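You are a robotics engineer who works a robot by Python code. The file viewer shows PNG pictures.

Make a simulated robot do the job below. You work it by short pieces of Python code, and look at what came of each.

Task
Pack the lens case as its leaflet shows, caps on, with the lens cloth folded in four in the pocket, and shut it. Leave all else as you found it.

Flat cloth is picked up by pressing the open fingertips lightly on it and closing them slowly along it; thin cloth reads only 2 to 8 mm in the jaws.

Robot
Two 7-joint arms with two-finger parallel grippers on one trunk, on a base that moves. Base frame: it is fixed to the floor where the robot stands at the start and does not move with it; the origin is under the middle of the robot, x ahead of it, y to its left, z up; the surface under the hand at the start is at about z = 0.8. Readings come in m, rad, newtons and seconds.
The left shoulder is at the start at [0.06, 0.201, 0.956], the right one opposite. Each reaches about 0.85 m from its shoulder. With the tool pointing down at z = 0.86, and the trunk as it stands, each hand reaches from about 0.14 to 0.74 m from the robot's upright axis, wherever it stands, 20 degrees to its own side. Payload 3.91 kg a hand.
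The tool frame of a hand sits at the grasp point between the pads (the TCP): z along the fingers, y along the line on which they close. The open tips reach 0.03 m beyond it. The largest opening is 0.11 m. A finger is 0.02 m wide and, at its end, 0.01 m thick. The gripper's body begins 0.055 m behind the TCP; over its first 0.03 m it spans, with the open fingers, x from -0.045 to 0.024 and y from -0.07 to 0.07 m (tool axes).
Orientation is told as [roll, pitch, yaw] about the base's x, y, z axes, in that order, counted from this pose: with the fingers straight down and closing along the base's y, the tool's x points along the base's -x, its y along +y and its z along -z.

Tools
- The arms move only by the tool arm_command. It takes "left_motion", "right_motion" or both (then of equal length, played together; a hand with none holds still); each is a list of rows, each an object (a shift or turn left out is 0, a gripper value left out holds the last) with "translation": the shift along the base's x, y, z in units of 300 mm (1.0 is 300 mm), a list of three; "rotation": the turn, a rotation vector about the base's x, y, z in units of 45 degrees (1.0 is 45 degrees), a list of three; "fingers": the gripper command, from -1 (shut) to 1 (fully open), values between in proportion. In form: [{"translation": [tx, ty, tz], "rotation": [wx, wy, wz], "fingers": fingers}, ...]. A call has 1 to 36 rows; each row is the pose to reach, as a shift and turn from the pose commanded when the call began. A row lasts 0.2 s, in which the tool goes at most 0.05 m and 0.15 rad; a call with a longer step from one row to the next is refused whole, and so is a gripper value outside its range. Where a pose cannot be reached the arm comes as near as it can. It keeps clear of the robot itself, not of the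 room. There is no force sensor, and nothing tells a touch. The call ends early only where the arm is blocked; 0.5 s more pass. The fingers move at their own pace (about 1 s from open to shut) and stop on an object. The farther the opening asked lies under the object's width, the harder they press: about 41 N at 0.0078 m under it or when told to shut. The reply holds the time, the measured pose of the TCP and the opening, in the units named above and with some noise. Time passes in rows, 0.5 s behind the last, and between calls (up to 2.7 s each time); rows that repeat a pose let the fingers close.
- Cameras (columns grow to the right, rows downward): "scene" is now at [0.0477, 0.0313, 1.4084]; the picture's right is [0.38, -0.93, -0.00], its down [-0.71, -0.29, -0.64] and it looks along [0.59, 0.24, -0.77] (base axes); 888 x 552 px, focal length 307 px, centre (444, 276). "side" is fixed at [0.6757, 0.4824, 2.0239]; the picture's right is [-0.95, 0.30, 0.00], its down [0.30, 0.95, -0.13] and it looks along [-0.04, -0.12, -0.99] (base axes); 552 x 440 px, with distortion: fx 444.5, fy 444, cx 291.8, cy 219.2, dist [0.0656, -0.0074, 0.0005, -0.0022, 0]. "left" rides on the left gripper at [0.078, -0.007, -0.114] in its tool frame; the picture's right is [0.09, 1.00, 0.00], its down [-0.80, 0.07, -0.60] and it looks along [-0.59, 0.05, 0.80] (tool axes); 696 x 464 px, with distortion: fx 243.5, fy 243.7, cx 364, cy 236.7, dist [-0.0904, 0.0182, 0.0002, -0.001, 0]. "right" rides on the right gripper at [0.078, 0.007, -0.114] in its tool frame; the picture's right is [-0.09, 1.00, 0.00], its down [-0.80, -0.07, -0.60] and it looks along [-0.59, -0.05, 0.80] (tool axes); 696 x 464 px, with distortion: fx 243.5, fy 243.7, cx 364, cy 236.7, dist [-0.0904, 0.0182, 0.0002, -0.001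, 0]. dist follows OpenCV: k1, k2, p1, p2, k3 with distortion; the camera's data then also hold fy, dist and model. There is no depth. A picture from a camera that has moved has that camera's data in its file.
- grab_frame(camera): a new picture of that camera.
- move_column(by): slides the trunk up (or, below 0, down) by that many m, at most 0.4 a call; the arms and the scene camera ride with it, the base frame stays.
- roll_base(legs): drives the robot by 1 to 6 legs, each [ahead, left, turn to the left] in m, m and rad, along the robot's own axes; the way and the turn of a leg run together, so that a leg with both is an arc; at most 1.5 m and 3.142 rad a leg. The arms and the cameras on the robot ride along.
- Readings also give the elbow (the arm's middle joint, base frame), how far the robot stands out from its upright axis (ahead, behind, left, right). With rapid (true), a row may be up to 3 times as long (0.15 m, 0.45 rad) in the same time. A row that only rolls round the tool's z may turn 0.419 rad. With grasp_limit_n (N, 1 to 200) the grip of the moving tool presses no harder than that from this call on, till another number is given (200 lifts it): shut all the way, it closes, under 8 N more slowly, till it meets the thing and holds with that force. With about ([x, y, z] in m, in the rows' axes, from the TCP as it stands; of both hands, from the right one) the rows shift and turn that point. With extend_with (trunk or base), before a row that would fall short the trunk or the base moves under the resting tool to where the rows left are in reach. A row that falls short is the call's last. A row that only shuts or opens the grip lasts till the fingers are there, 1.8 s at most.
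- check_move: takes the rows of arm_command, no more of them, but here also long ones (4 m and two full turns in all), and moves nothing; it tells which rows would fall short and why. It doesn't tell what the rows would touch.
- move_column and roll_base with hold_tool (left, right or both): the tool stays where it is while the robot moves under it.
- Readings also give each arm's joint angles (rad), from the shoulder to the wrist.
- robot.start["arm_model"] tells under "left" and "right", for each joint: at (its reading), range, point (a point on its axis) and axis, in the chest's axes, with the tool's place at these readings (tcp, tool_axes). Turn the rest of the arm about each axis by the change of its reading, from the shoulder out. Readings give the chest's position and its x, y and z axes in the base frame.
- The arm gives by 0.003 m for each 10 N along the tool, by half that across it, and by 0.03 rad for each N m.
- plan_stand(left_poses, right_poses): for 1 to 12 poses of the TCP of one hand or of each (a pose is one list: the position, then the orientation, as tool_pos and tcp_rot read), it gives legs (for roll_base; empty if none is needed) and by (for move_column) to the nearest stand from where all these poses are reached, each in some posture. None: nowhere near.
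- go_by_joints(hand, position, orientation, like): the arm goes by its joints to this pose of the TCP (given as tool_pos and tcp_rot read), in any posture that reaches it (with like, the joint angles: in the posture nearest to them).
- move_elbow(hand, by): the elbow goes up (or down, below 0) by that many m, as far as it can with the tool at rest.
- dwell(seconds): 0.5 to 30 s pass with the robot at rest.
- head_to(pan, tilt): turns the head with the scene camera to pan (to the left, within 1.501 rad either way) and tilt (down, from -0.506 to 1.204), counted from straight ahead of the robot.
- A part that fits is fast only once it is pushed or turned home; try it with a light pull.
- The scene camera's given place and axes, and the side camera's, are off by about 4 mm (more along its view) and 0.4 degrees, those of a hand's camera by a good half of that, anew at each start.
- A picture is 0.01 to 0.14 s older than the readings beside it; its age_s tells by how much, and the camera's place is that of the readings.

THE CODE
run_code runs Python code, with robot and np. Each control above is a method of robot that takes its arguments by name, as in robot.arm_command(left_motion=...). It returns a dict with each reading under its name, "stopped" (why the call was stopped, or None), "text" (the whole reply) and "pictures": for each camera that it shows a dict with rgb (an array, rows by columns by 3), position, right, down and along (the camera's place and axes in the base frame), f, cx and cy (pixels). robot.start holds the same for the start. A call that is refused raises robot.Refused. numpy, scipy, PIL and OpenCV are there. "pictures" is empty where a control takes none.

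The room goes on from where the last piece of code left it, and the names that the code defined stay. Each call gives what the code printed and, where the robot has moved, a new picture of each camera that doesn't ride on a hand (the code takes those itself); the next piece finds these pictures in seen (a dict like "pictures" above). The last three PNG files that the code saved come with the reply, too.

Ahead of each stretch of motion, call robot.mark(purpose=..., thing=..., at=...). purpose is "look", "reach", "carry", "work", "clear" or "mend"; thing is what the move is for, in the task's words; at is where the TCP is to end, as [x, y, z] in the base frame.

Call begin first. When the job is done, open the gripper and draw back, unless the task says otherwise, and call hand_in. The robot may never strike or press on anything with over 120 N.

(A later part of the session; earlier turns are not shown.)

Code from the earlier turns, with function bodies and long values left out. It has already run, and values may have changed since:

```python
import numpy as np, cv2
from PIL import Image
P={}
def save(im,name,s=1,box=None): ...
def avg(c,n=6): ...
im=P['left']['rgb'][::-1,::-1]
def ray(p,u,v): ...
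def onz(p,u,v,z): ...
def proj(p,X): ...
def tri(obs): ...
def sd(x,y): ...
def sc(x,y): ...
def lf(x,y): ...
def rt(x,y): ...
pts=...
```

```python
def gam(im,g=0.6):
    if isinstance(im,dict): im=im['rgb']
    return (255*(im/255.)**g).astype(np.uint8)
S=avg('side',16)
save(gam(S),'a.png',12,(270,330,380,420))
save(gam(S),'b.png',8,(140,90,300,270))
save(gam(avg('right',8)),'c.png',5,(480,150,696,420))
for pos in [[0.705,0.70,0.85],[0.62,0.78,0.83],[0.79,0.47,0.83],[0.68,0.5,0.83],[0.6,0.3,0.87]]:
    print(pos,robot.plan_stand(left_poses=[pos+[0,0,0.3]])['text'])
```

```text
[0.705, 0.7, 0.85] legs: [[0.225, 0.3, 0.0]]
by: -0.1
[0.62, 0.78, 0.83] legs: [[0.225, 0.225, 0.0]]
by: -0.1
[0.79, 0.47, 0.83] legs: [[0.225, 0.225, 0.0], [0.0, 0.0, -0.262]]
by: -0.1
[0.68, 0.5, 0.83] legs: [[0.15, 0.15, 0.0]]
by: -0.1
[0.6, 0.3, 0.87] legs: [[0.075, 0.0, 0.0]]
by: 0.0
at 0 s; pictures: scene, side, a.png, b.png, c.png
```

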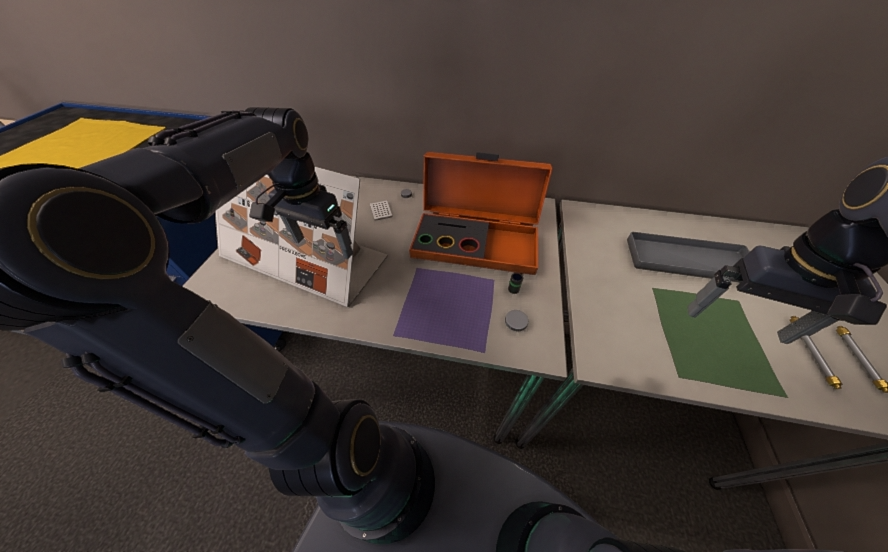

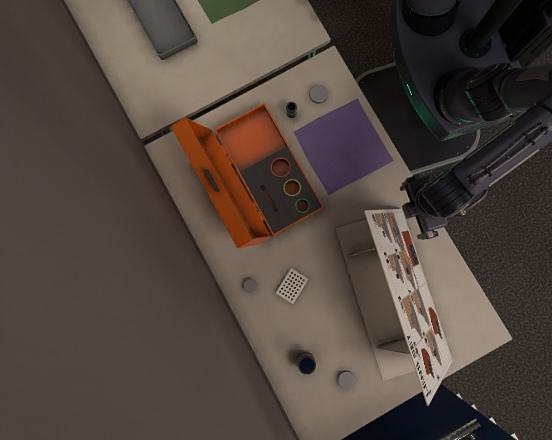

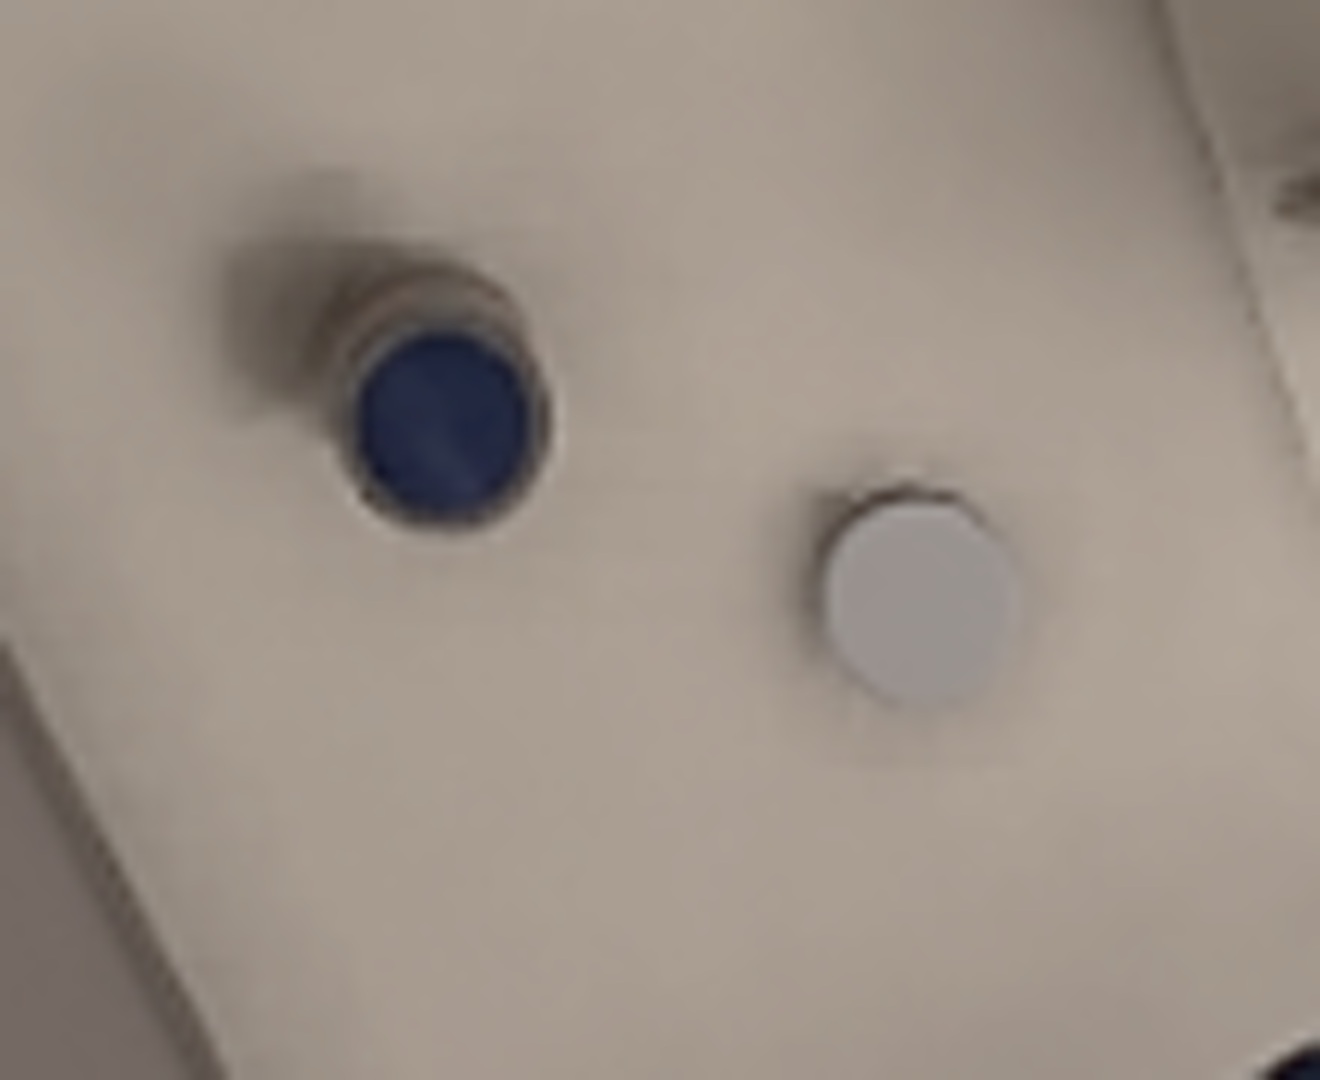

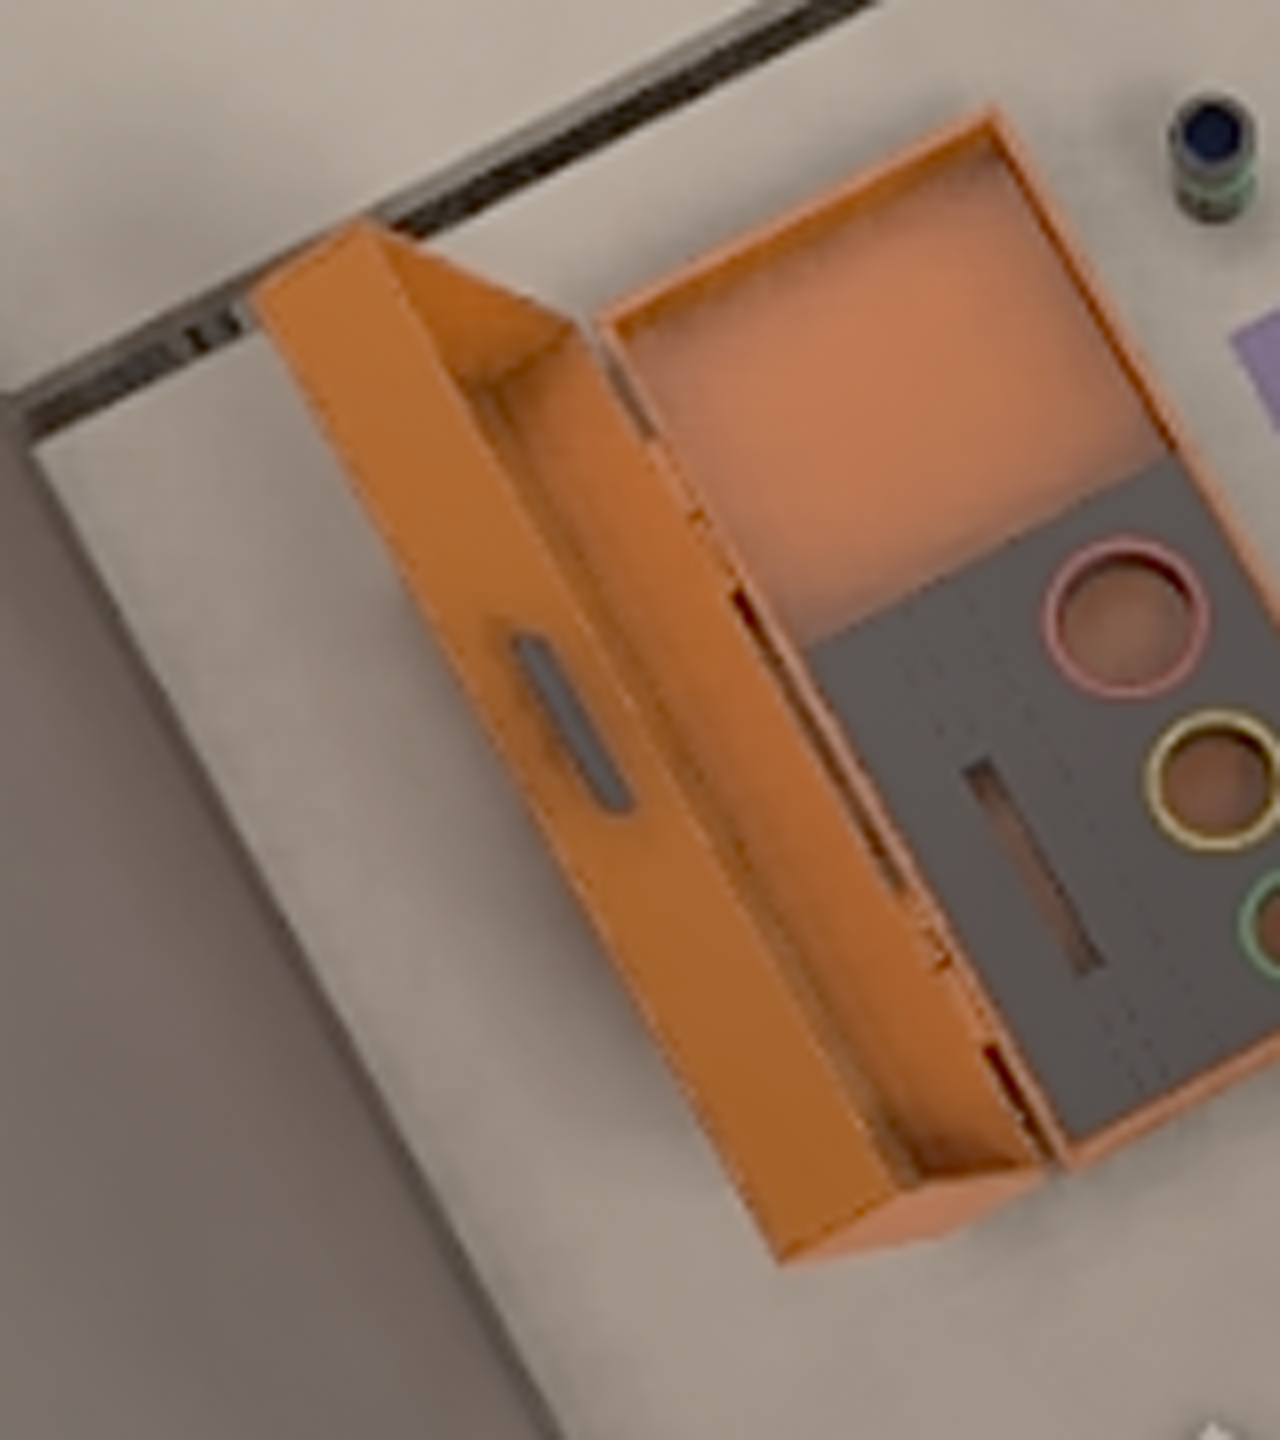

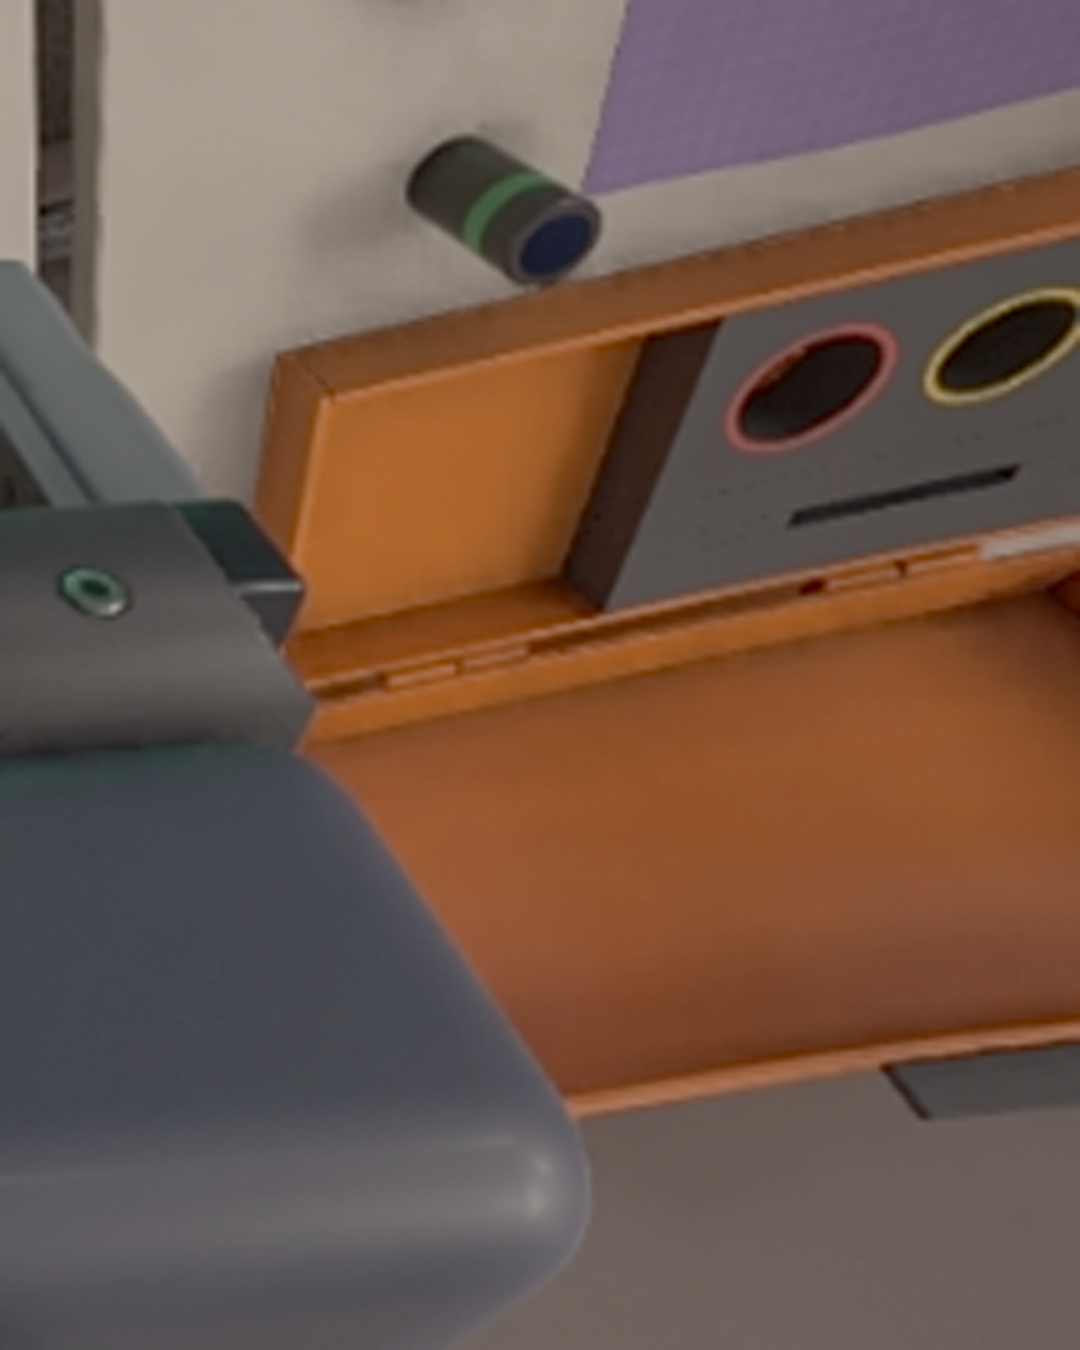

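```python
save(gam(S),'a.png',6,(330,0,552,230))
save(gam(P['scene']),'b.png',3,(200,330,700,552))
for z in (0.8,0.75,0.7):
  print(z,[onz(P['scene'],u,v,z)[:2] for u,v in [(383,424),(440,435),(510,465),(580,520),(610,548),(320,510),(297,550)]])
  print(z,[onz(S,u,v,z)[:2] for u,v in [(393,10),(397,55),(407,90),(424,120),(441,136),(410,100),(436,138)]])
for z in (0.2,0.3):
  print(z,[onz(S,u,v,z)[:2] for u,v in [(357,80),(395,62),(410,172),(470,153),(480,130)]])
  print(z,[onz(P['left'],u/2,v/2,z)[:2] for u,v in [(280,0),(350,70),(560,80),(625,20)]])
```

```text
0.8 [array([0.1477, 0.1934]), array([0.1702, 0.0891]), array([ 0.1722, -0.0394]), array([ 0.1413, -0.1582]), array([ 0.1245, -0.2032]), array([-0.0005,  0.223 ]), array([-0.0523,  0.2255])]
0.8 [array([ 0.1652, -0.1647]), array([ 0.1973, -0.0322]), array([0.2035, 0.0755]), array([0.1864, 0.1739]), array([0.1564, 0.2325]), array([0.205 , 0.1062]), array([0.1717, 0.2337])]
0.75 [array([0.1559, 0.2067]), array([0.1803, 0.0938]), array([ 0.1825, -0.0452]), array([ 0.149 , -0.1738]), array([ 0.1308, -0.2224]), array([-0.0044,  0.2388]), array([-0.0605,  0.2415])]
0.75 [array([ 0.1443, -0.1912]), array([ 0.1778, -0.0532]), array([0.1842, 0.0589]), array([0.1664, 0.1613]), array([0.1352, 0.2222]), array([0.1857, 0.0908]), array([0.1511, 0.2235])]
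0.7 [array([0.1641, 0.22  ]), array([0.1904, 0.0986]), array([ 0.1927, -0.051 ]), array([ 0.1567, -0.1894]), array([ 0.1371, -0.2417]), array([-0.0084,  0.2546]), array([-0.0687,  0.2574])]
0.7 [array([ 0.1235, -0.2176]), array([ 0.1582, -0.0742]), array([0.1649, 0.0423]), array([0.1464, 0.1487]), array([0.114, 0.212]), array([0.1665, 0.0754]), array([0.1305, 0.2134])]
0.2 [array([ 0.1607, -0.2305]), array([-0.0192, -0.2574]), array([0.0756, 0.2173]), array([-0.1877,  0.2154]), array([-0.2606,  0.1347])]
0.2 [array([ 0.1614, -0.2483]), array([ 0.2373, -0.1733]), array([0.2353, 0.1544]), array([0.1552, 0.255 ])]
0.3 [array([ 0.1889, -0.1915]), array([ 0.0189, -0.2168]), array([0.1085, 0.2318]), array([-0.1404,  0.23  ]), array([-0.2092,  0.1538])]
0.3 [array([ 0.1744, -0.1756]), array([ 0.242 , -0.1088]), array([0.2402, 0.1831]), array([0.1689, 0.2727])]
at 0 s; pictures: a.png, b.png
```

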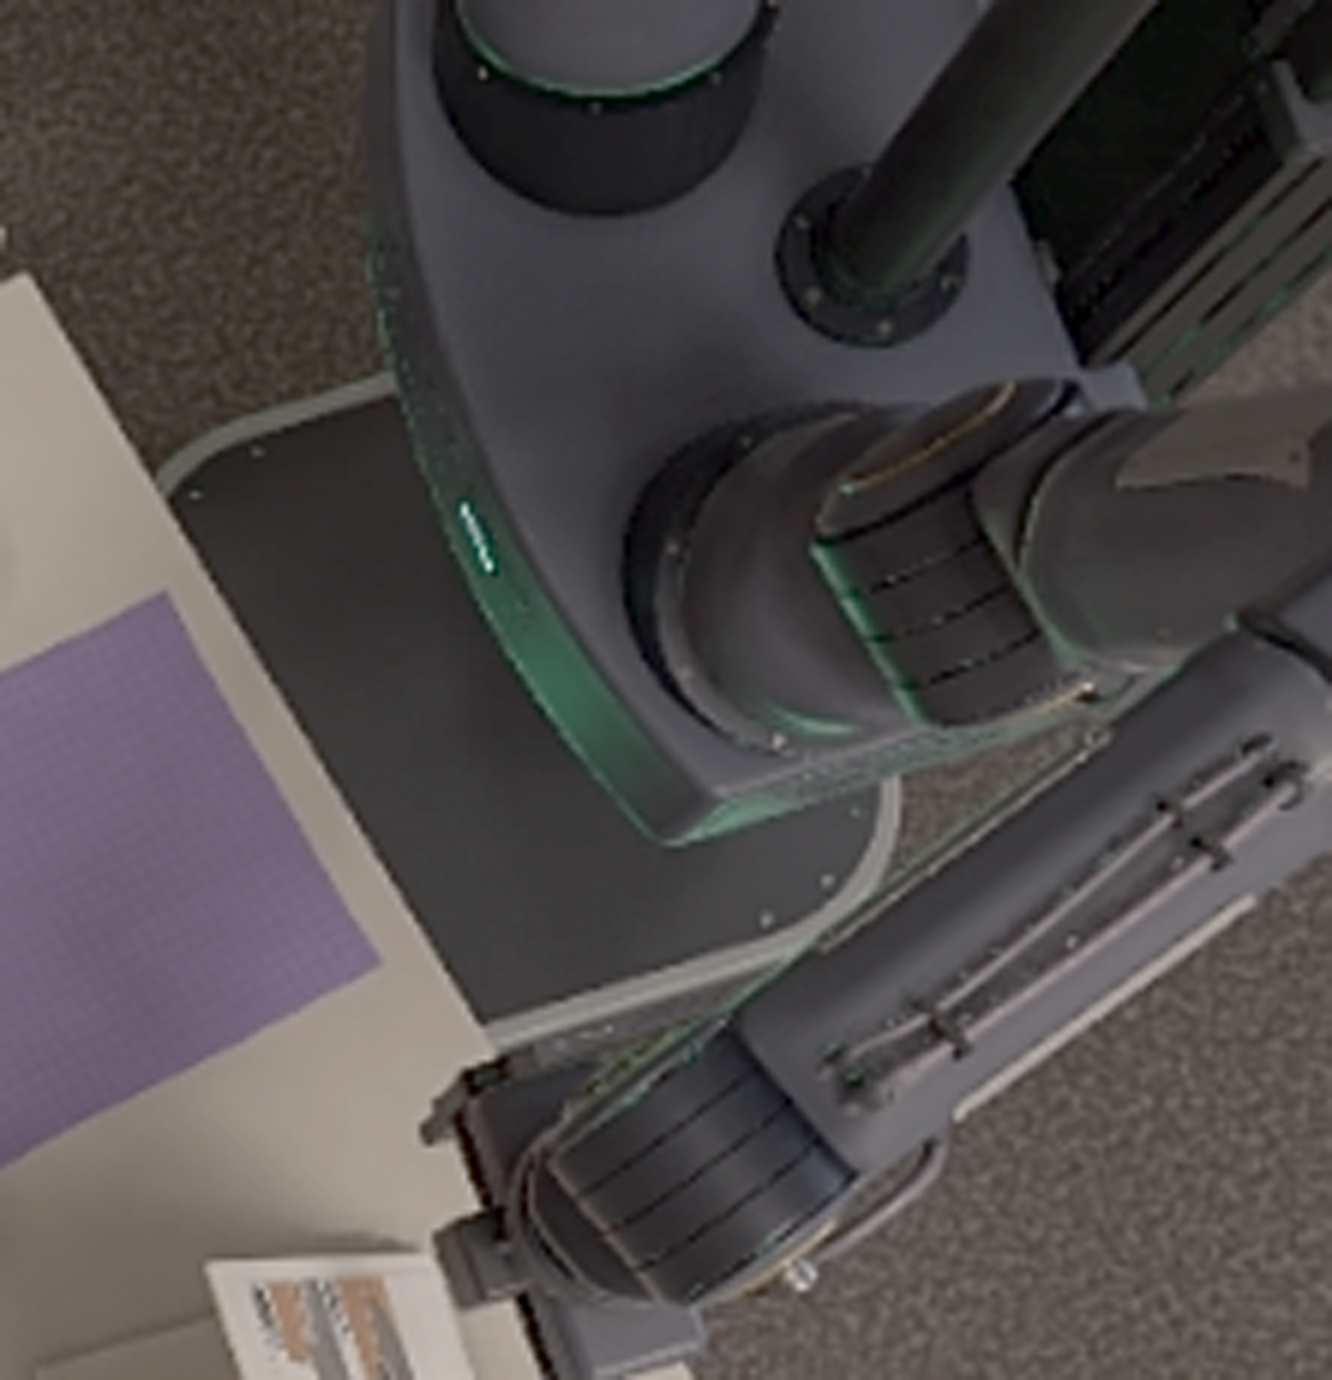

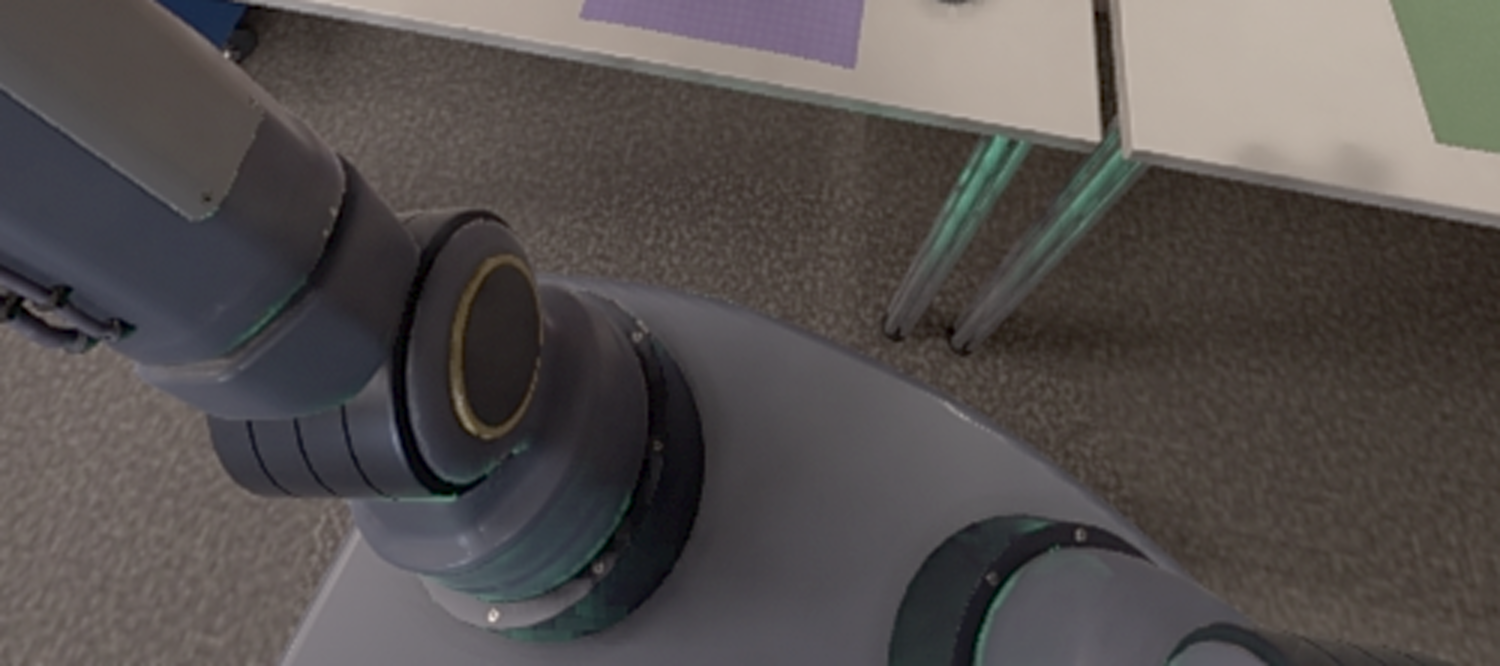

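```python
from scipy.spatial.transform import Rotation as Rot
from scipy.optimize import least_squares
AM=robot.start['arm_model']
R0=np.diag([-1.,1,-1])
def rpy2R(r): return Rot.from_euler('xyz',r).as_matrix()@R0
def R2rpy(R): return Rot.from_matrix(R@R0.T).as_euler('xyz')
def rod(a,t):
    K=np.array([[0,-a[2],a[1]],[a[2],0,-a[0]],[-a[1],a[0],0]]); return np.eye(3)+np.sin(t)*K+(1-np.cos(t))*K@K
_M={h:dict(at=np.array(AM[h]['at']),pt=np.array(AM[h]['point']),ax=np.array(AM[h]['axis'])/np.linalg.norm(AM[h]['axis'],axis=1)[:,None],tcp=np.array(AM[h]['tcp']),T=np.array(AM[h]['tool_axes']).T,rng=np.array(AM[h]['range'])) for h in ('left','right')}
def fk(h,q,chest):
    m=_M[h]; R=chest[1].copy(); t=np.array(chest[0],float); pts=[]
    for i in range(7):
        pts.append(R@m['pt'][i]+t)
        Ri=rod(m['ax'][i],q[i]-m['at'][i]); t=t+R@(m['pt'][i]-Ri@m['pt'][i]); R=R@Ri
    return R@m['tcp']+t,R@m['T'],np.array(pts)
def Rz(a): return rod([0,0,1.],a)
YAW=np.radians(11.7); E1=np.array([np.cos(YAW),np.sin(YAW),0]); E2=np.array([-np.sin(YAW),np.cos(YAW),0]); EZ=np.array([0,0,1.])
def uvz(u,v,z): return u*E1+v*E2+z*EZ
def touv(p): return np.array([p@E1,p@E2,p[2]])
def mkchest(u,v,z,hd): return (uvz(u,v,z),Rz(hd))
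def toolR(a,xhint):
    a=np.array(a,float); a/=np.linalg.norm(a); x=np.array(xhint,float); x-=a*(x@a); x/=np.linalg.norm(x); return np.stack([x,np.cross(a,x),a],1)
def dirv(deg): return np.array([np.cos(np.radians(deg)),np.sin(np.radians(deg)),0])
# obstacles as point clouds
def quad(a,b,c,n=25,m=20):
    a,b,c=map(np.array,(a,b,c)); return np.array([a+(b-a)*s+(c-a)*t for s in np.linspace(0,1,n) for t in np.linspace(0,1,m)])
LEAF=quad([0.335,0.394,0.80],[0.338,0.817,0.80],[0.487,0.391,1.07],40,30)
LID=np.vstack([quad(uvz(0.752,-0.125,0.835),uvz(0.752,0.218,0.835),uvz(0.79,-0.125,0.99)),quad(uvz(0.79,-0.125,0.99),uvz(0.79,0.218,0.99),uvz(0.84,-0.125,0.977),25,5),quad(uvz(0.80,-0.125,0.82),uvz(0.80,0.218,0.82),uvz(0.84,-0.125,0.977))])
def segd(Pts,a,b):
    d=b-a; t=np.clip((Pts-a)@d/(d@d),0,1); return np.linalg.norm(Pts-a-t[:,None]*d,axis=1).min()
def boxd(Pts,p,R,lo,hi):
    L=(Pts-p)@R; return np.linalg.norm(np.maximum(0,np.maximum(np.array(lo)-L,L-np.array(hi))),axis=1).min()
def handclear(p,R,Pts):
    return min(boxd(Pts,p,R,[-.01,-.07,-.055],[.01,.07,.03]),boxd(Pts,p,R,[-.045,-.08,-.12],[.03,.08,-.055]),boxd(Pts,p,R,[.03,-.025,-.15],[.10,.025,-.095]),segd(Pts,p-R[:,2]*.12,p-R[:,2]*.205)-0.05)
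def armclear(h,q,chest,Pts):
    p,R,J=fk(h,q,chest)
    return np.array([segd(Pts,J[1],J[3])-0.065,segd(Pts,J[3],J[5])-0.055,handclear(p,R,Pts)])
def ik(h,p,R,chest,q0,wz=0.0):
    m=_M[h]
    def f(q):
        pp,RR,J=fk(h,q,chest)
        return np.concatenate([(pp-p)*10,Rot.from_matrix(RR@R.T).as_rotvec()*2,(q-q0)*0.01,[wz*(J[3][2]-chest[0][2]-0.4)]])
    s=least_squares(f,np.clip(q0,m['rng'][:,0]+.06,m['rng'][:,1]-.06),bounds=(m['rng'][:,0]+.05,m['rng'][:,1]-.05))
    pp,RR,J=fk(h,s.x,chest)
    return s.x,np.linalg.norm(pp-p),np.linalg.norm(Rot.from_matrix(RR@R.T).as_rotvec())
qL=_M['left']['at']; qR=_M['right']['at']
plate=np.array([0.684,0.505,0.804]); upP=dirv(130)
def plate_pick(tilt):
    t=np.radians(tilt); a=-np.cos(t)*EZ-np.sin(t)*upP
    R=toolR(a,upP); return plate+upP*0.018-a*0.026,R
def plate_ins(tilt):
    t=np.radians(tilt); a=np.cos(t)*E1-np.sin(t)*EZ
    R=toolR(a,EZ); return uvz(0.714,0.12,0.855)-a*0.026,R
for st in [(0.20,0.25,1.146,YAW),(0.20,0.18,1.146,YAW),(0.20,0.32,1.146,YAW),(0.21,0.15,1.146,YAW+0.3)]:
    ch=mkchest(*st); print('stand',st)
    T={'plate20':plate_pick(20),'plate30':plate_pick(30),'ins20':plate_ins(20),'ins30':plate_ins(30),
       'red':(np.array([0.705,0.70,0.86]),toolR(-EZ,-E1)),'capM':(np.array([0.62,0.78,0.833]),toolR(-EZ,-E1)),'capS':(np.array([0.7925,0.469,0.833]),toolR(-EZ,-E1)),
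       'holeR':(np.array([0.6186,0.19,0.88]),toolR(-EZ,-E1)),'holeG':(np.array([0.593,0.309,0.88]),toolR(-EZ,-E1))}
    for k,(p,R) in T.items():
        best=None
        for q7 in ([0] if 'ins' not in k else [2.5,-2.5]):
            q0=qL.copy(); q0[6]=q7
            q,e,er=ik('left',p,R,ch,q0,0.3)
            print('  ',k,np.round(q,2),'err %.3f %.2f'%(e,er),'leaf',np.round(armclear('left',q,ch,LEAF),3),'lid %.3f'%armclear('left',q,ch,LID).min())
```

```text
stand (0.2, 0.25, 1.146, np.float64(0.20420352248333654))
   plate20 [-0.12  1.15 -0.29  1.46  0.55  0.43 -1.57] err 0.000 0.00 leaf [0.144 0.034 0.092] lid 0.121
   plate30 [-0.05  1.15 -0.31  1.52  1.06  0.47 -2.11] err 0.000 0.00 leaf [0.141 0.013 0.078] lid 0.123
   ins20 [-0.97  1.59 -0.19  1.57  1.04 -1.08  2.89] err 0.000 0.00 leaf [0.146 0.099 0.13 ] lid 0.037
   ins20 [-1.57  1.95 -0.87  1.59  1.41 -0.35 -2.95] err 0.002 0.02 leaf [0.23  0.118 0.123] lid 0.035
   ins30 [-0.96  1.49 -0.2   1.6   1.11 -0.87  2.79] err 0.000 0.00 leaf [0.16  0.093 0.125] lid 0.035
   ins30 [-1.51  1.83 -0.87  1.61  1.28 -0.2  -2.95] err 0.001 0.01 leaf [0.231 0.117 0.122] lid 0.034
   red [ 0.06  1.24 -0.34  0.9  -0.03  0.96 -0.14] err 0.000 0.00 leaf [0.107 0.069 0.127] lid 0.244
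   capM [ 0.23  1.13 -0.33  1.12 -0.04  0.79 -0.33] err 0.000 0.00 leaf [0.132 0.023 0.066] lid 0.340
   capS [-0.23  1.64 -0.31  0.38 -0.03  1.2   0.25] err 0.001 0.00 leaf [0.015 0.025 0.218] lid 0.006
   holeR [-0.85  1.41 -0.23  1.12 -0.02  0.88  0.81] err 0.000 0.00 leaf [0.158 0.124 0.169] lid 0.085
   holeG [-0.74  1.2  -0.28  1.51 -0.04  0.65  0.64] err 0.000 0.00 leaf [0.187 0.062 0.081] lid 0.086
stand (0.2, 0.18, 1.146, np.float64(0.20420352248333654))
   plate20 [ 0.02  1.11 -0.3   1.45  0.54  0.49 -1.7 ] err 0.000 0.00 leaf [0.141 0.034 0.092] lid 0.121
   plate30 [ 0.09  1.11 -0.3   1.48  0.94  0.55 -2.13] err 0.000 0.00 leaf [0.137 0.012 0.078] lid 0.123
   ins20 [-0.73  1.52 -0.1   1.77  0.79 -1.27  2.95] err 0.000 0.00 leaf [0.127 0.092 0.13 ] lid 0.037
   ins20 [-1.19  1.67 -0.54  1.77  0.99 -0.86 -2.95] err 0.000 0.00 leaf [0.201 0.124 0.129] lid 0.037
   ins30 [-0.82  1.42 -0.2   1.8   0.87 -0.96  2.95] err 0.000 0.00 leaf [0.159 0.101 0.125] lid 0.035
   ins30 [-1.19  1.57 -0.58  1.8   0.91 -0.63 -2.95] err 0.000 0.00 leaf [0.207 0.12  0.125] lid 0.035
   red [ 0.19  1.25 -0.33  0.79 -0.03  1.02 -0.26] err 0.000 0.00 leaf [0.092 0.062 0.127] lid 0.244
   capM [ 0.37  1.16 -0.31  0.95 -0.03  0.88 -0.45] err 0.000 0.00 leaf [0.111 0.017 0.066] lid 0.340
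   capS [-0.15  1.53 -0.32  0.55 -0.03  1.11  0.14] err 0.001 0.00 leaf [0.039 0.051 0.219] lid 0.007
   holeR [-0.79  1.28 -0.26  1.36 -0.03  0.73  0.71] err 0.000 0.00 leaf [0.176 0.146 0.169] lid 0.085
   holeG [-0.64  1.11 -0.32  1.67 -0.05  0.55  0.51] err 0.000 0.00 leaf [0.187 0.069 0.081] lid 0.086
stand (0.2, 0.32, 1.146, np.float64(0.20420352248333654))
   plate20 [-0.25  1.21 -0.28  1.43  0.51  0.4  -1.4 ] err 0.000 0.00 leaf [0.144 0.031 0.092] lid 0.121
   plate30 [-0.19  1.21 -0.3   1.51  1.13  0.4  -2.05] err 0.000 0.00 leaf [0.142 0.012 0.078] lid 0.123
   ins20 [-1.04  1.67 -0.17  1.33  1.23 -1.03  2.69] err 0.000 0.00 leaf [0.133 0.082 0.129] lid 0.037
   ins20 [-1.62  2.01 -0.96  1.47  1.47 -0.23 -2.95] err 0.011 0.13 leaf [0.231 0.084 0.092] lid 0.029
   ins30 [-1.02  1.58 -0.17  1.36  1.34 -0.85  2.56] err 0.000 0.00 leaf [0.149 0.078 0.125] lid 0.035
   ins30 [-1.02  1.58 -0.17  1.36 -1.8   0.85 -0.58] err 0.000 0.00 leaf [0.149 0.078 0.125] lid 0.035
   red [-0.06  1.26 -0.34  0.94 -0.03  0.94 -0.02] err 0.000 0.00 leaf [0.115 0.071 0.127] lid 0.244
   capM [ 0.09  1.13 -0.35  1.23 -0.04  0.72 -0.2 ] err 0.000 0.00 leaf [0.144 0.026 0.066] lid 0.340
   capS [-0.28  1.81 -0.25  0.08 -0.09  1.33  0.35] err 0.005 0.03 leaf [-0.03  -0.023  0.212] lid 0.003
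   holeR [-0.9   1.58 -0.2   0.77 -0.02  1.07  0.88] err 0.000 0.00 leaf [0.122 0.088 0.169] lid 0.085
   holeG [-0.81  1.31 -0.25  1.31 -0.03  0.77  0.74] err 0.000 0.00 leaf [0.181 0.052 0.081] lid 0.086
stand (0.21, 0.15, 1.146, np.float64(0.5042035224833366))
   plate20 [-0.21  1.3  -0.29  1.18  0.44  0.65 -1.6 ] err 0.000 0.00 leaf [0.131 0.016 0.092] lid 0.121
   plate30 [-0.14  1.29 -0.3   1.22  0.75  0.67 -1.92] err 0.000 0.00 leaf [ 0.128 -0.005  0.078] lid 0.123
   ins20 [-0.94  1.57 -0.11  1.69  0.7  -1.15  2.95] err 0.000 0.00 leaf [0.151 0.101 0.13 ] lid 0.037
   ins20 [-1.33  1.69 -0.49  1.69  0.85 -0.83 -2.95] err 0.000 0.00 leaf [0.224 0.124 0.129] lid 0.037
   ins30 [-1.    1.48 -0.19  1.71  0.78 -0.86  2.93] err 0.000 0.00 leaf [0.181 0.105 0.125] lid 0.035
   ins30 [-1.32  1.6  -0.53  1.71  0.77 -0.6  -2.95] err 0.000 0.00 leaf [0.231 0.12  0.125] lid 0.035
   red [ 0.02  1.65 -0.27  0.1  -0.08  1.37 -0.28] err 0.004 0.02 leaf [ 0.015 -0.017  0.123] lid 0.243
   capM [ 0.14  1.46 -0.31  0.47 -0.04  1.15 -0.45] err 0.001 0.00 leaf [ 0.069 -0.019  0.066] lid 0.340
   capS [-0.33  1.82 -0.24  0.08 -0.09  1.3   0.1 ] err 0.013 0.07 leaf [-0.023 -0.026  0.202] lid 0.002
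   holeR [-0.96  1.38 -0.2   1.22 -0.03  0.82  0.62] err 0.000 0.00 leaf [0.189 0.143 0.169] lid 0.085
   holeG [-0.8   1.22 -0.26  1.5  -0.04  0.65  0.42] err 0.000 0.00 leaf [0.199 0.065 0.081] lid 0.086
at 0 s; pictures: none, as the robot has not moved
```

```python
r=robot.grab_frame(camera='left'); print(r.keys()); print(r['text'])
A=[]
for i in range(8):
    r=robot.grab_frame(camera='left'); A.append(np.r_[r['pictures']['left']['position'],r['pictures']['left']['along']])
print(np.array(A))
r=robot.check_move(left_motion=[{'translation':[0,0,0.3]}]); print(r['text'], r.keys())
for st in [(0.22,0.20,1.146,YAW),(0.23,0.24,1.146,YAW),(0.23,0.24,1.146,YAW-0.1)]:
    ch=mkchest(*st); print('stand',st)
    T={'plate20':plate_pick(20),'plate25':plate_pick(25),'ins20':plate_ins(20),'ins25':plate_ins(25),
       'red':(np.array([0.705,0.70,0.86]),toolR(-EZ,-E1)),'capM':(np.array([0.62,0.78,0.833]),toolR(-EZ,-E1)),'capS':(np.array([0.7925,0.469,0.833]),toolR(-EZ,dirv(150))),
       'lensG':(np.array([0.541,0.042,0.85]),toolR(-EZ,dirv(150))),'holeG':(np.array([0.593,0.309,0.86]),toolR(-EZ,dirv(150)))}
    for k,(p,R) in T.items():
        for q7 in ([0] if 'ins' not in k else [2.5,-2.5]):
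            q0=qL.copy(); q0[6]=q7
            q,e,er=ik('left',p,R,ch,q0,0.3)
            print('  ',k,np.round(q,2),'err %.3f %.2f'%(e,er),'leaf',np.round(armclear('left',q,ch,LEAF),3),'lid %.3f'%armclear('left',q,ch,LID).min())
```

```text
dict_keys(['stopped', 'text', 'taken', 'pictures'])
taken
[[ 0.2804  0.4173  1.116   0.5934  0.0511 -0.8033]
 [ 0.2804  0.4173  1.116   0.5934  0.0511 -0.8033]
 [ 0.2804  0.4173  1.116   0.5934  0.0511 -0.8033]
 [ 0.2804  0.4173  1.116   0.5934  0.0511 -0.8033]
 [ 0.2804  0.4173  1.116   0.5934  0.0511 -0.8033]
 [ 0.2804  0.4173  1.116   0.5934  0.0511 -0.8033]
 [ 0.2804  0.4173  1.116   0.5934  0.0511 -0.8033]
 [ 0.2804  0.4173  1.116   0.5934  0.0511 -0.8033]]
every row is in reach dict_keys(['stopped', 'text', 'every row is in reach', 'pictures'])
stand (0.22, 0.2, 1.146, np.float64(0.20420352248333654))
   plate20 [-0.02  1.09 -0.29  1.54  0.59  0.42 -1.73] err 0.000 0.00 leaf [0.141 0.04  0.092] lid 0.121
   plate25 [ 0.02  1.09 -0.29  1.56  0.84  0.44 -2.  ] err 0.000 0.00 leaf [0.14  0.029 0.084] lid 0.123
   ins20 [-0.81  1.54 -0.08  1.76  0.87 -1.28  2.95] err 0.000 0.00 leaf [0.122 0.091 0.13 ] lid 0.037
   ins20 [-1.32  1.71 -0.56  1.76  1.11 -0.78 -2.95] err 0.000 0.00 leaf [0.198 0.124 0.129] lid 0.037
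   ins25 [-0.85  1.49 -0.13  1.78  0.91 -1.13  2.95] err 0.000 0.00 leaf [0.138 0.097 0.127] lid 0.036
   ins25 [-1.31  1.66 -0.58  1.78  1.07 -0.67 -2.95] err 0.000 0.00 leaf [0.2   0.122 0.127] lid 0.036
   red [ 0.14  1.18 -0.34  0.96 -0.03  0.93 -0.23] err 0.000 0.00 leaf [0.109 0.079 0.127] lid 0.244
   capM [ 0.33  1.1  -0.32  1.12 -0.04  0.79 -0.43] err 0.000 0.00 leaf [0.126 0.026 0.066] lid 0.340
   capS [-0.2   1.48 -0.31  0.71 -0.04  1.02 -0.54] err 0.000 0.00 leaf [0.058 0.076 0.223] lid 0.005
   lensG [-1.09  1.49 -0.14  1.16 -0.03  0.8   0.36] err 0.000 0.00 leaf [0.178 0.215 0.278] lid 0.140
   holeG [-0.67  1.16 -0.28  1.69 -0.09  0.49 -0.12] err 0.000 0.00 leaf [0.171 0.062 0.056] lid 0.041
stand (0.23, 0.24, 1.146, np.float64(0.20420352248333654))
   plate20 [-0.1   1.1  -0.27  1.59  0.62  0.36 -1.69] err 0.000 0.00 leaf [0.141 0.042 0.092] lid 0.121
   plate25 [-0.07  1.1  -0.29  1.62  0.93  0.38 -2.02] err 0.000 0.00 leaf [0.14  0.032 0.084] lid 0.124
   ins20 [-1.    1.58 -0.16  1.67  1.05 -1.15  2.95] err 0.000 0.00 leaf [0.136 0.101 0.13 ] lid 0.037
   ins20 [-1.59  1.88 -0.76  1.68  1.39 -0.46 -2.95] err 0.001 0.02 leaf [0.212 0.12  0.125] lid 0.036
   ins25 [-1.01  1.53 -0.19  1.69  1.08 -1.02  2.93] err 0.000 0.00 leaf [0.146 0.1   0.127] lid 0.036
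   ins25 [-1.56  1.82 -0.76  1.7   1.32 -0.38 -2.95] err 0.001 0.01 leaf [0.212 0.119 0.124] lid 0.035
   red [ 0.05  1.16 -0.35  1.08 -0.04  0.86 -0.16] err 0.000 0.00 leaf [0.119 0.087 0.127] lid 0.244
   capM [ 0.25  1.07 -0.34  1.25 -0.04  0.71 -0.36] err 0.000 0.00 leaf [0.136 0.032 0.066] lid 0.340
   capS [-0.27  1.49 -0.31  0.72 -0.04  1.02 -0.47] err 0.000 0.00 leaf [0.059 0.078 0.223] lid 0.005
   lensG [-1.13  1.58 -0.13  0.98 -0.03  0.9   0.4 ] err 0.000 0.00 leaf [0.161 0.191 0.278] lid 0.140
   holeG [-0.74  1.2  -0.26  1.63 -0.08  0.53 -0.04] err 0.000 0.00 leaf [0.169 0.059 0.056] lid 0.041
stand (0.23, 0.24, 1.146, np.float64(0.10420352248333653))
   plate20 [ 0.02  1.04 -0.27  1.67  0.68  0.31 -1.78] err 0.000 0.00 leaf [0.137 0.048 0.092] lid 0.121
   plate25 [ 0.04  1.04 -0.3   1.7   1.05  0.36 -2.16] err 0.000 0.00 leaf [0.135 0.038 0.084] lid 0.124
   ins20 [-0.86  1.55 -0.11  1.73  1.01 -1.25  2.95] err 0.000 0.00 leaf [0.118 0.093 0.13 ] lid 0.037
   ins20 [-1.49  1.84 -0.72  1.74  1.37 -0.54 -2.95] err 0.001 0.01 leaf [0.197 0.121 0.126] lid 0.036
   ins25 [-0.91  1.5  -0.17  1.75  1.07 -1.09  2.95] err 0.000 0.00 leaf [0.135 0.099 0.127] lid 0.036
   ins25 [-1.47  1.78 -0.73  1.76  1.31 -0.46 -2.95] err 0.001 0.01 leaf [0.198 0.12  0.125] lid 0.035
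   red [ 0.15  1.08 -0.35  1.18 -0.04  0.8  -0.18] err 0.000 0.00 leaf [0.122 0.097 0.127] lid 0.244
   capM [ 0.37  1.   -0.33  1.33 -0.05  0.66 -0.39] err 0.000 0.00 leaf [0.136 0.037 0.066] lid 0.340
   capS [-0.2   1.39 -0.32  0.88 -0.04  0.93 -0.47] err 0.000 0.00 leaf [0.073 0.102 0.223] lid 0.005
   lensG [-1.06  1.53 -0.15  1.07 -0.03  0.85  0.43] err 0.000 0.00 leaf [0.157 0.197 0.278] lid 0.140
   holeG [-0.68  1.15 -0.28  1.71 -0.09  0.48 -0.01] err 0.000 0.00 leaf [0.162 0.062 0.056] lid 0.041
at 0 s; pictures: scene, side
```

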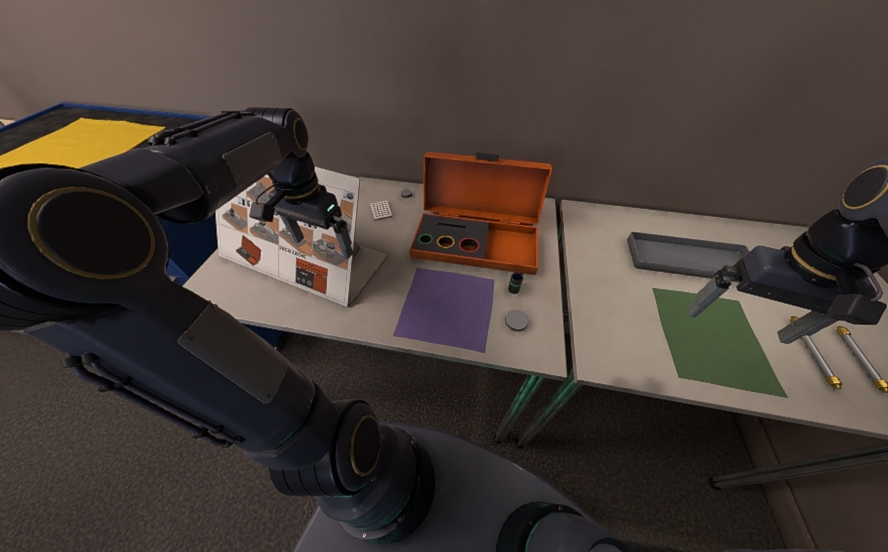

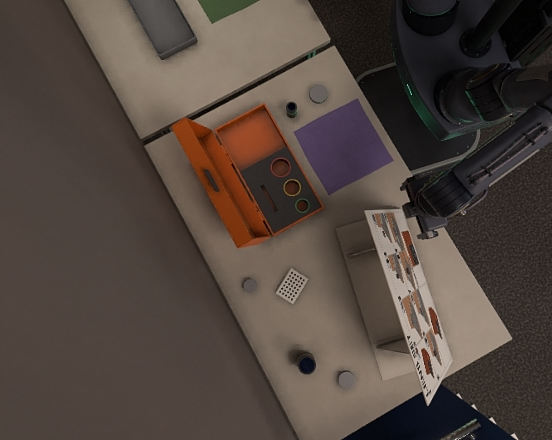

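```python
LOG=[]
def show(r):
    global last
    last=r; LOG.append({k:v for k,v in r.items() if k!='pictures'})
    print('t',r.get('t'),'stopped',r['stopped'])
    for h in ('left','right'):
        print(h,r[h+'_tool_pos'],r[h+'_tcp_rot'],'w',r[h+'_width'],'q',r[h+'_joint angles'])
    print('base',r['robot x, y, heading'],'chest',r['chest position'])
robot.mark(purpose='reach',thing='calibration plate',at=[0.359,0.424,1.19])
r=robot.move_column(by=0.19); show(r); print(r['text'])
P1={c:avg(c,6) for c in ['scene','side','left','right']}
save(P1['scene'],'a.png',6,(220,170,420,370))
save(P1['left']['rgb'][::-1,::-1],'b.png',2)
save(P1['right']['rgb'][::-1,::-1],'c.png',2)
```

```text
t 2.9 stopped None
left [0.3595, 0.4223, 1.1902] [0.001, 0.005, -0.001] w 0.1098 q [0.363, 0.03, -0.028, 1.625, -0.33, 1.361, -0.34]
right [0.4334, -0.2965, 1.2281] [-0.001, 0.001, -0.001] w 0.1101 q [-0.264, 0.192, -0.286, 1.477, -0.297, 1.48, 0.009]
base [0.0014, 0.0035, -0.001] chest [0.002, 0.001, 1.1452]
t: 2.9
left_tool_pos: [0.3595, 0.4223, 1.1902]
left_tcp_rot: [0.001, 0.005, -0.001]
left_width: 0.1098
left_joint angles: [0.363, 0.03, -0.028, 1.625, -0.33, 1.361, -0.34]
left_elbow: [0.0677, 0.3236, 1.46]
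right_tool_pos: [0.4334, -0.2965, 1.2281]
right_tcp_rot: [-0.001, 0.001, -0.001]
right_width: 0.1101
right_joint angles: [-0.264, 0.192, -0.286, 1.477, -0.297, 1.48, 0.009]
right_elbow: [0.1202, -0.2998, 1.4652]
trunk travel left (down, up): [-0.59, 0.0]
robot x, y, heading: [0.0014, 0.0035, -0.001]
stands out: [0.479, 0.287, 0.493, 0.366]
chest position: [0.002, 0.001, 1.1452]
chest axes: [[1.0, 0.0, -0.0013], [0.0, 1.0, -0.0002], [0.0013, 0.0002, 1.0]]
head pan, tilt: [0.386, 0.873]
at 3 s; pictures: scene, side, a.png, b.png, c.png
```

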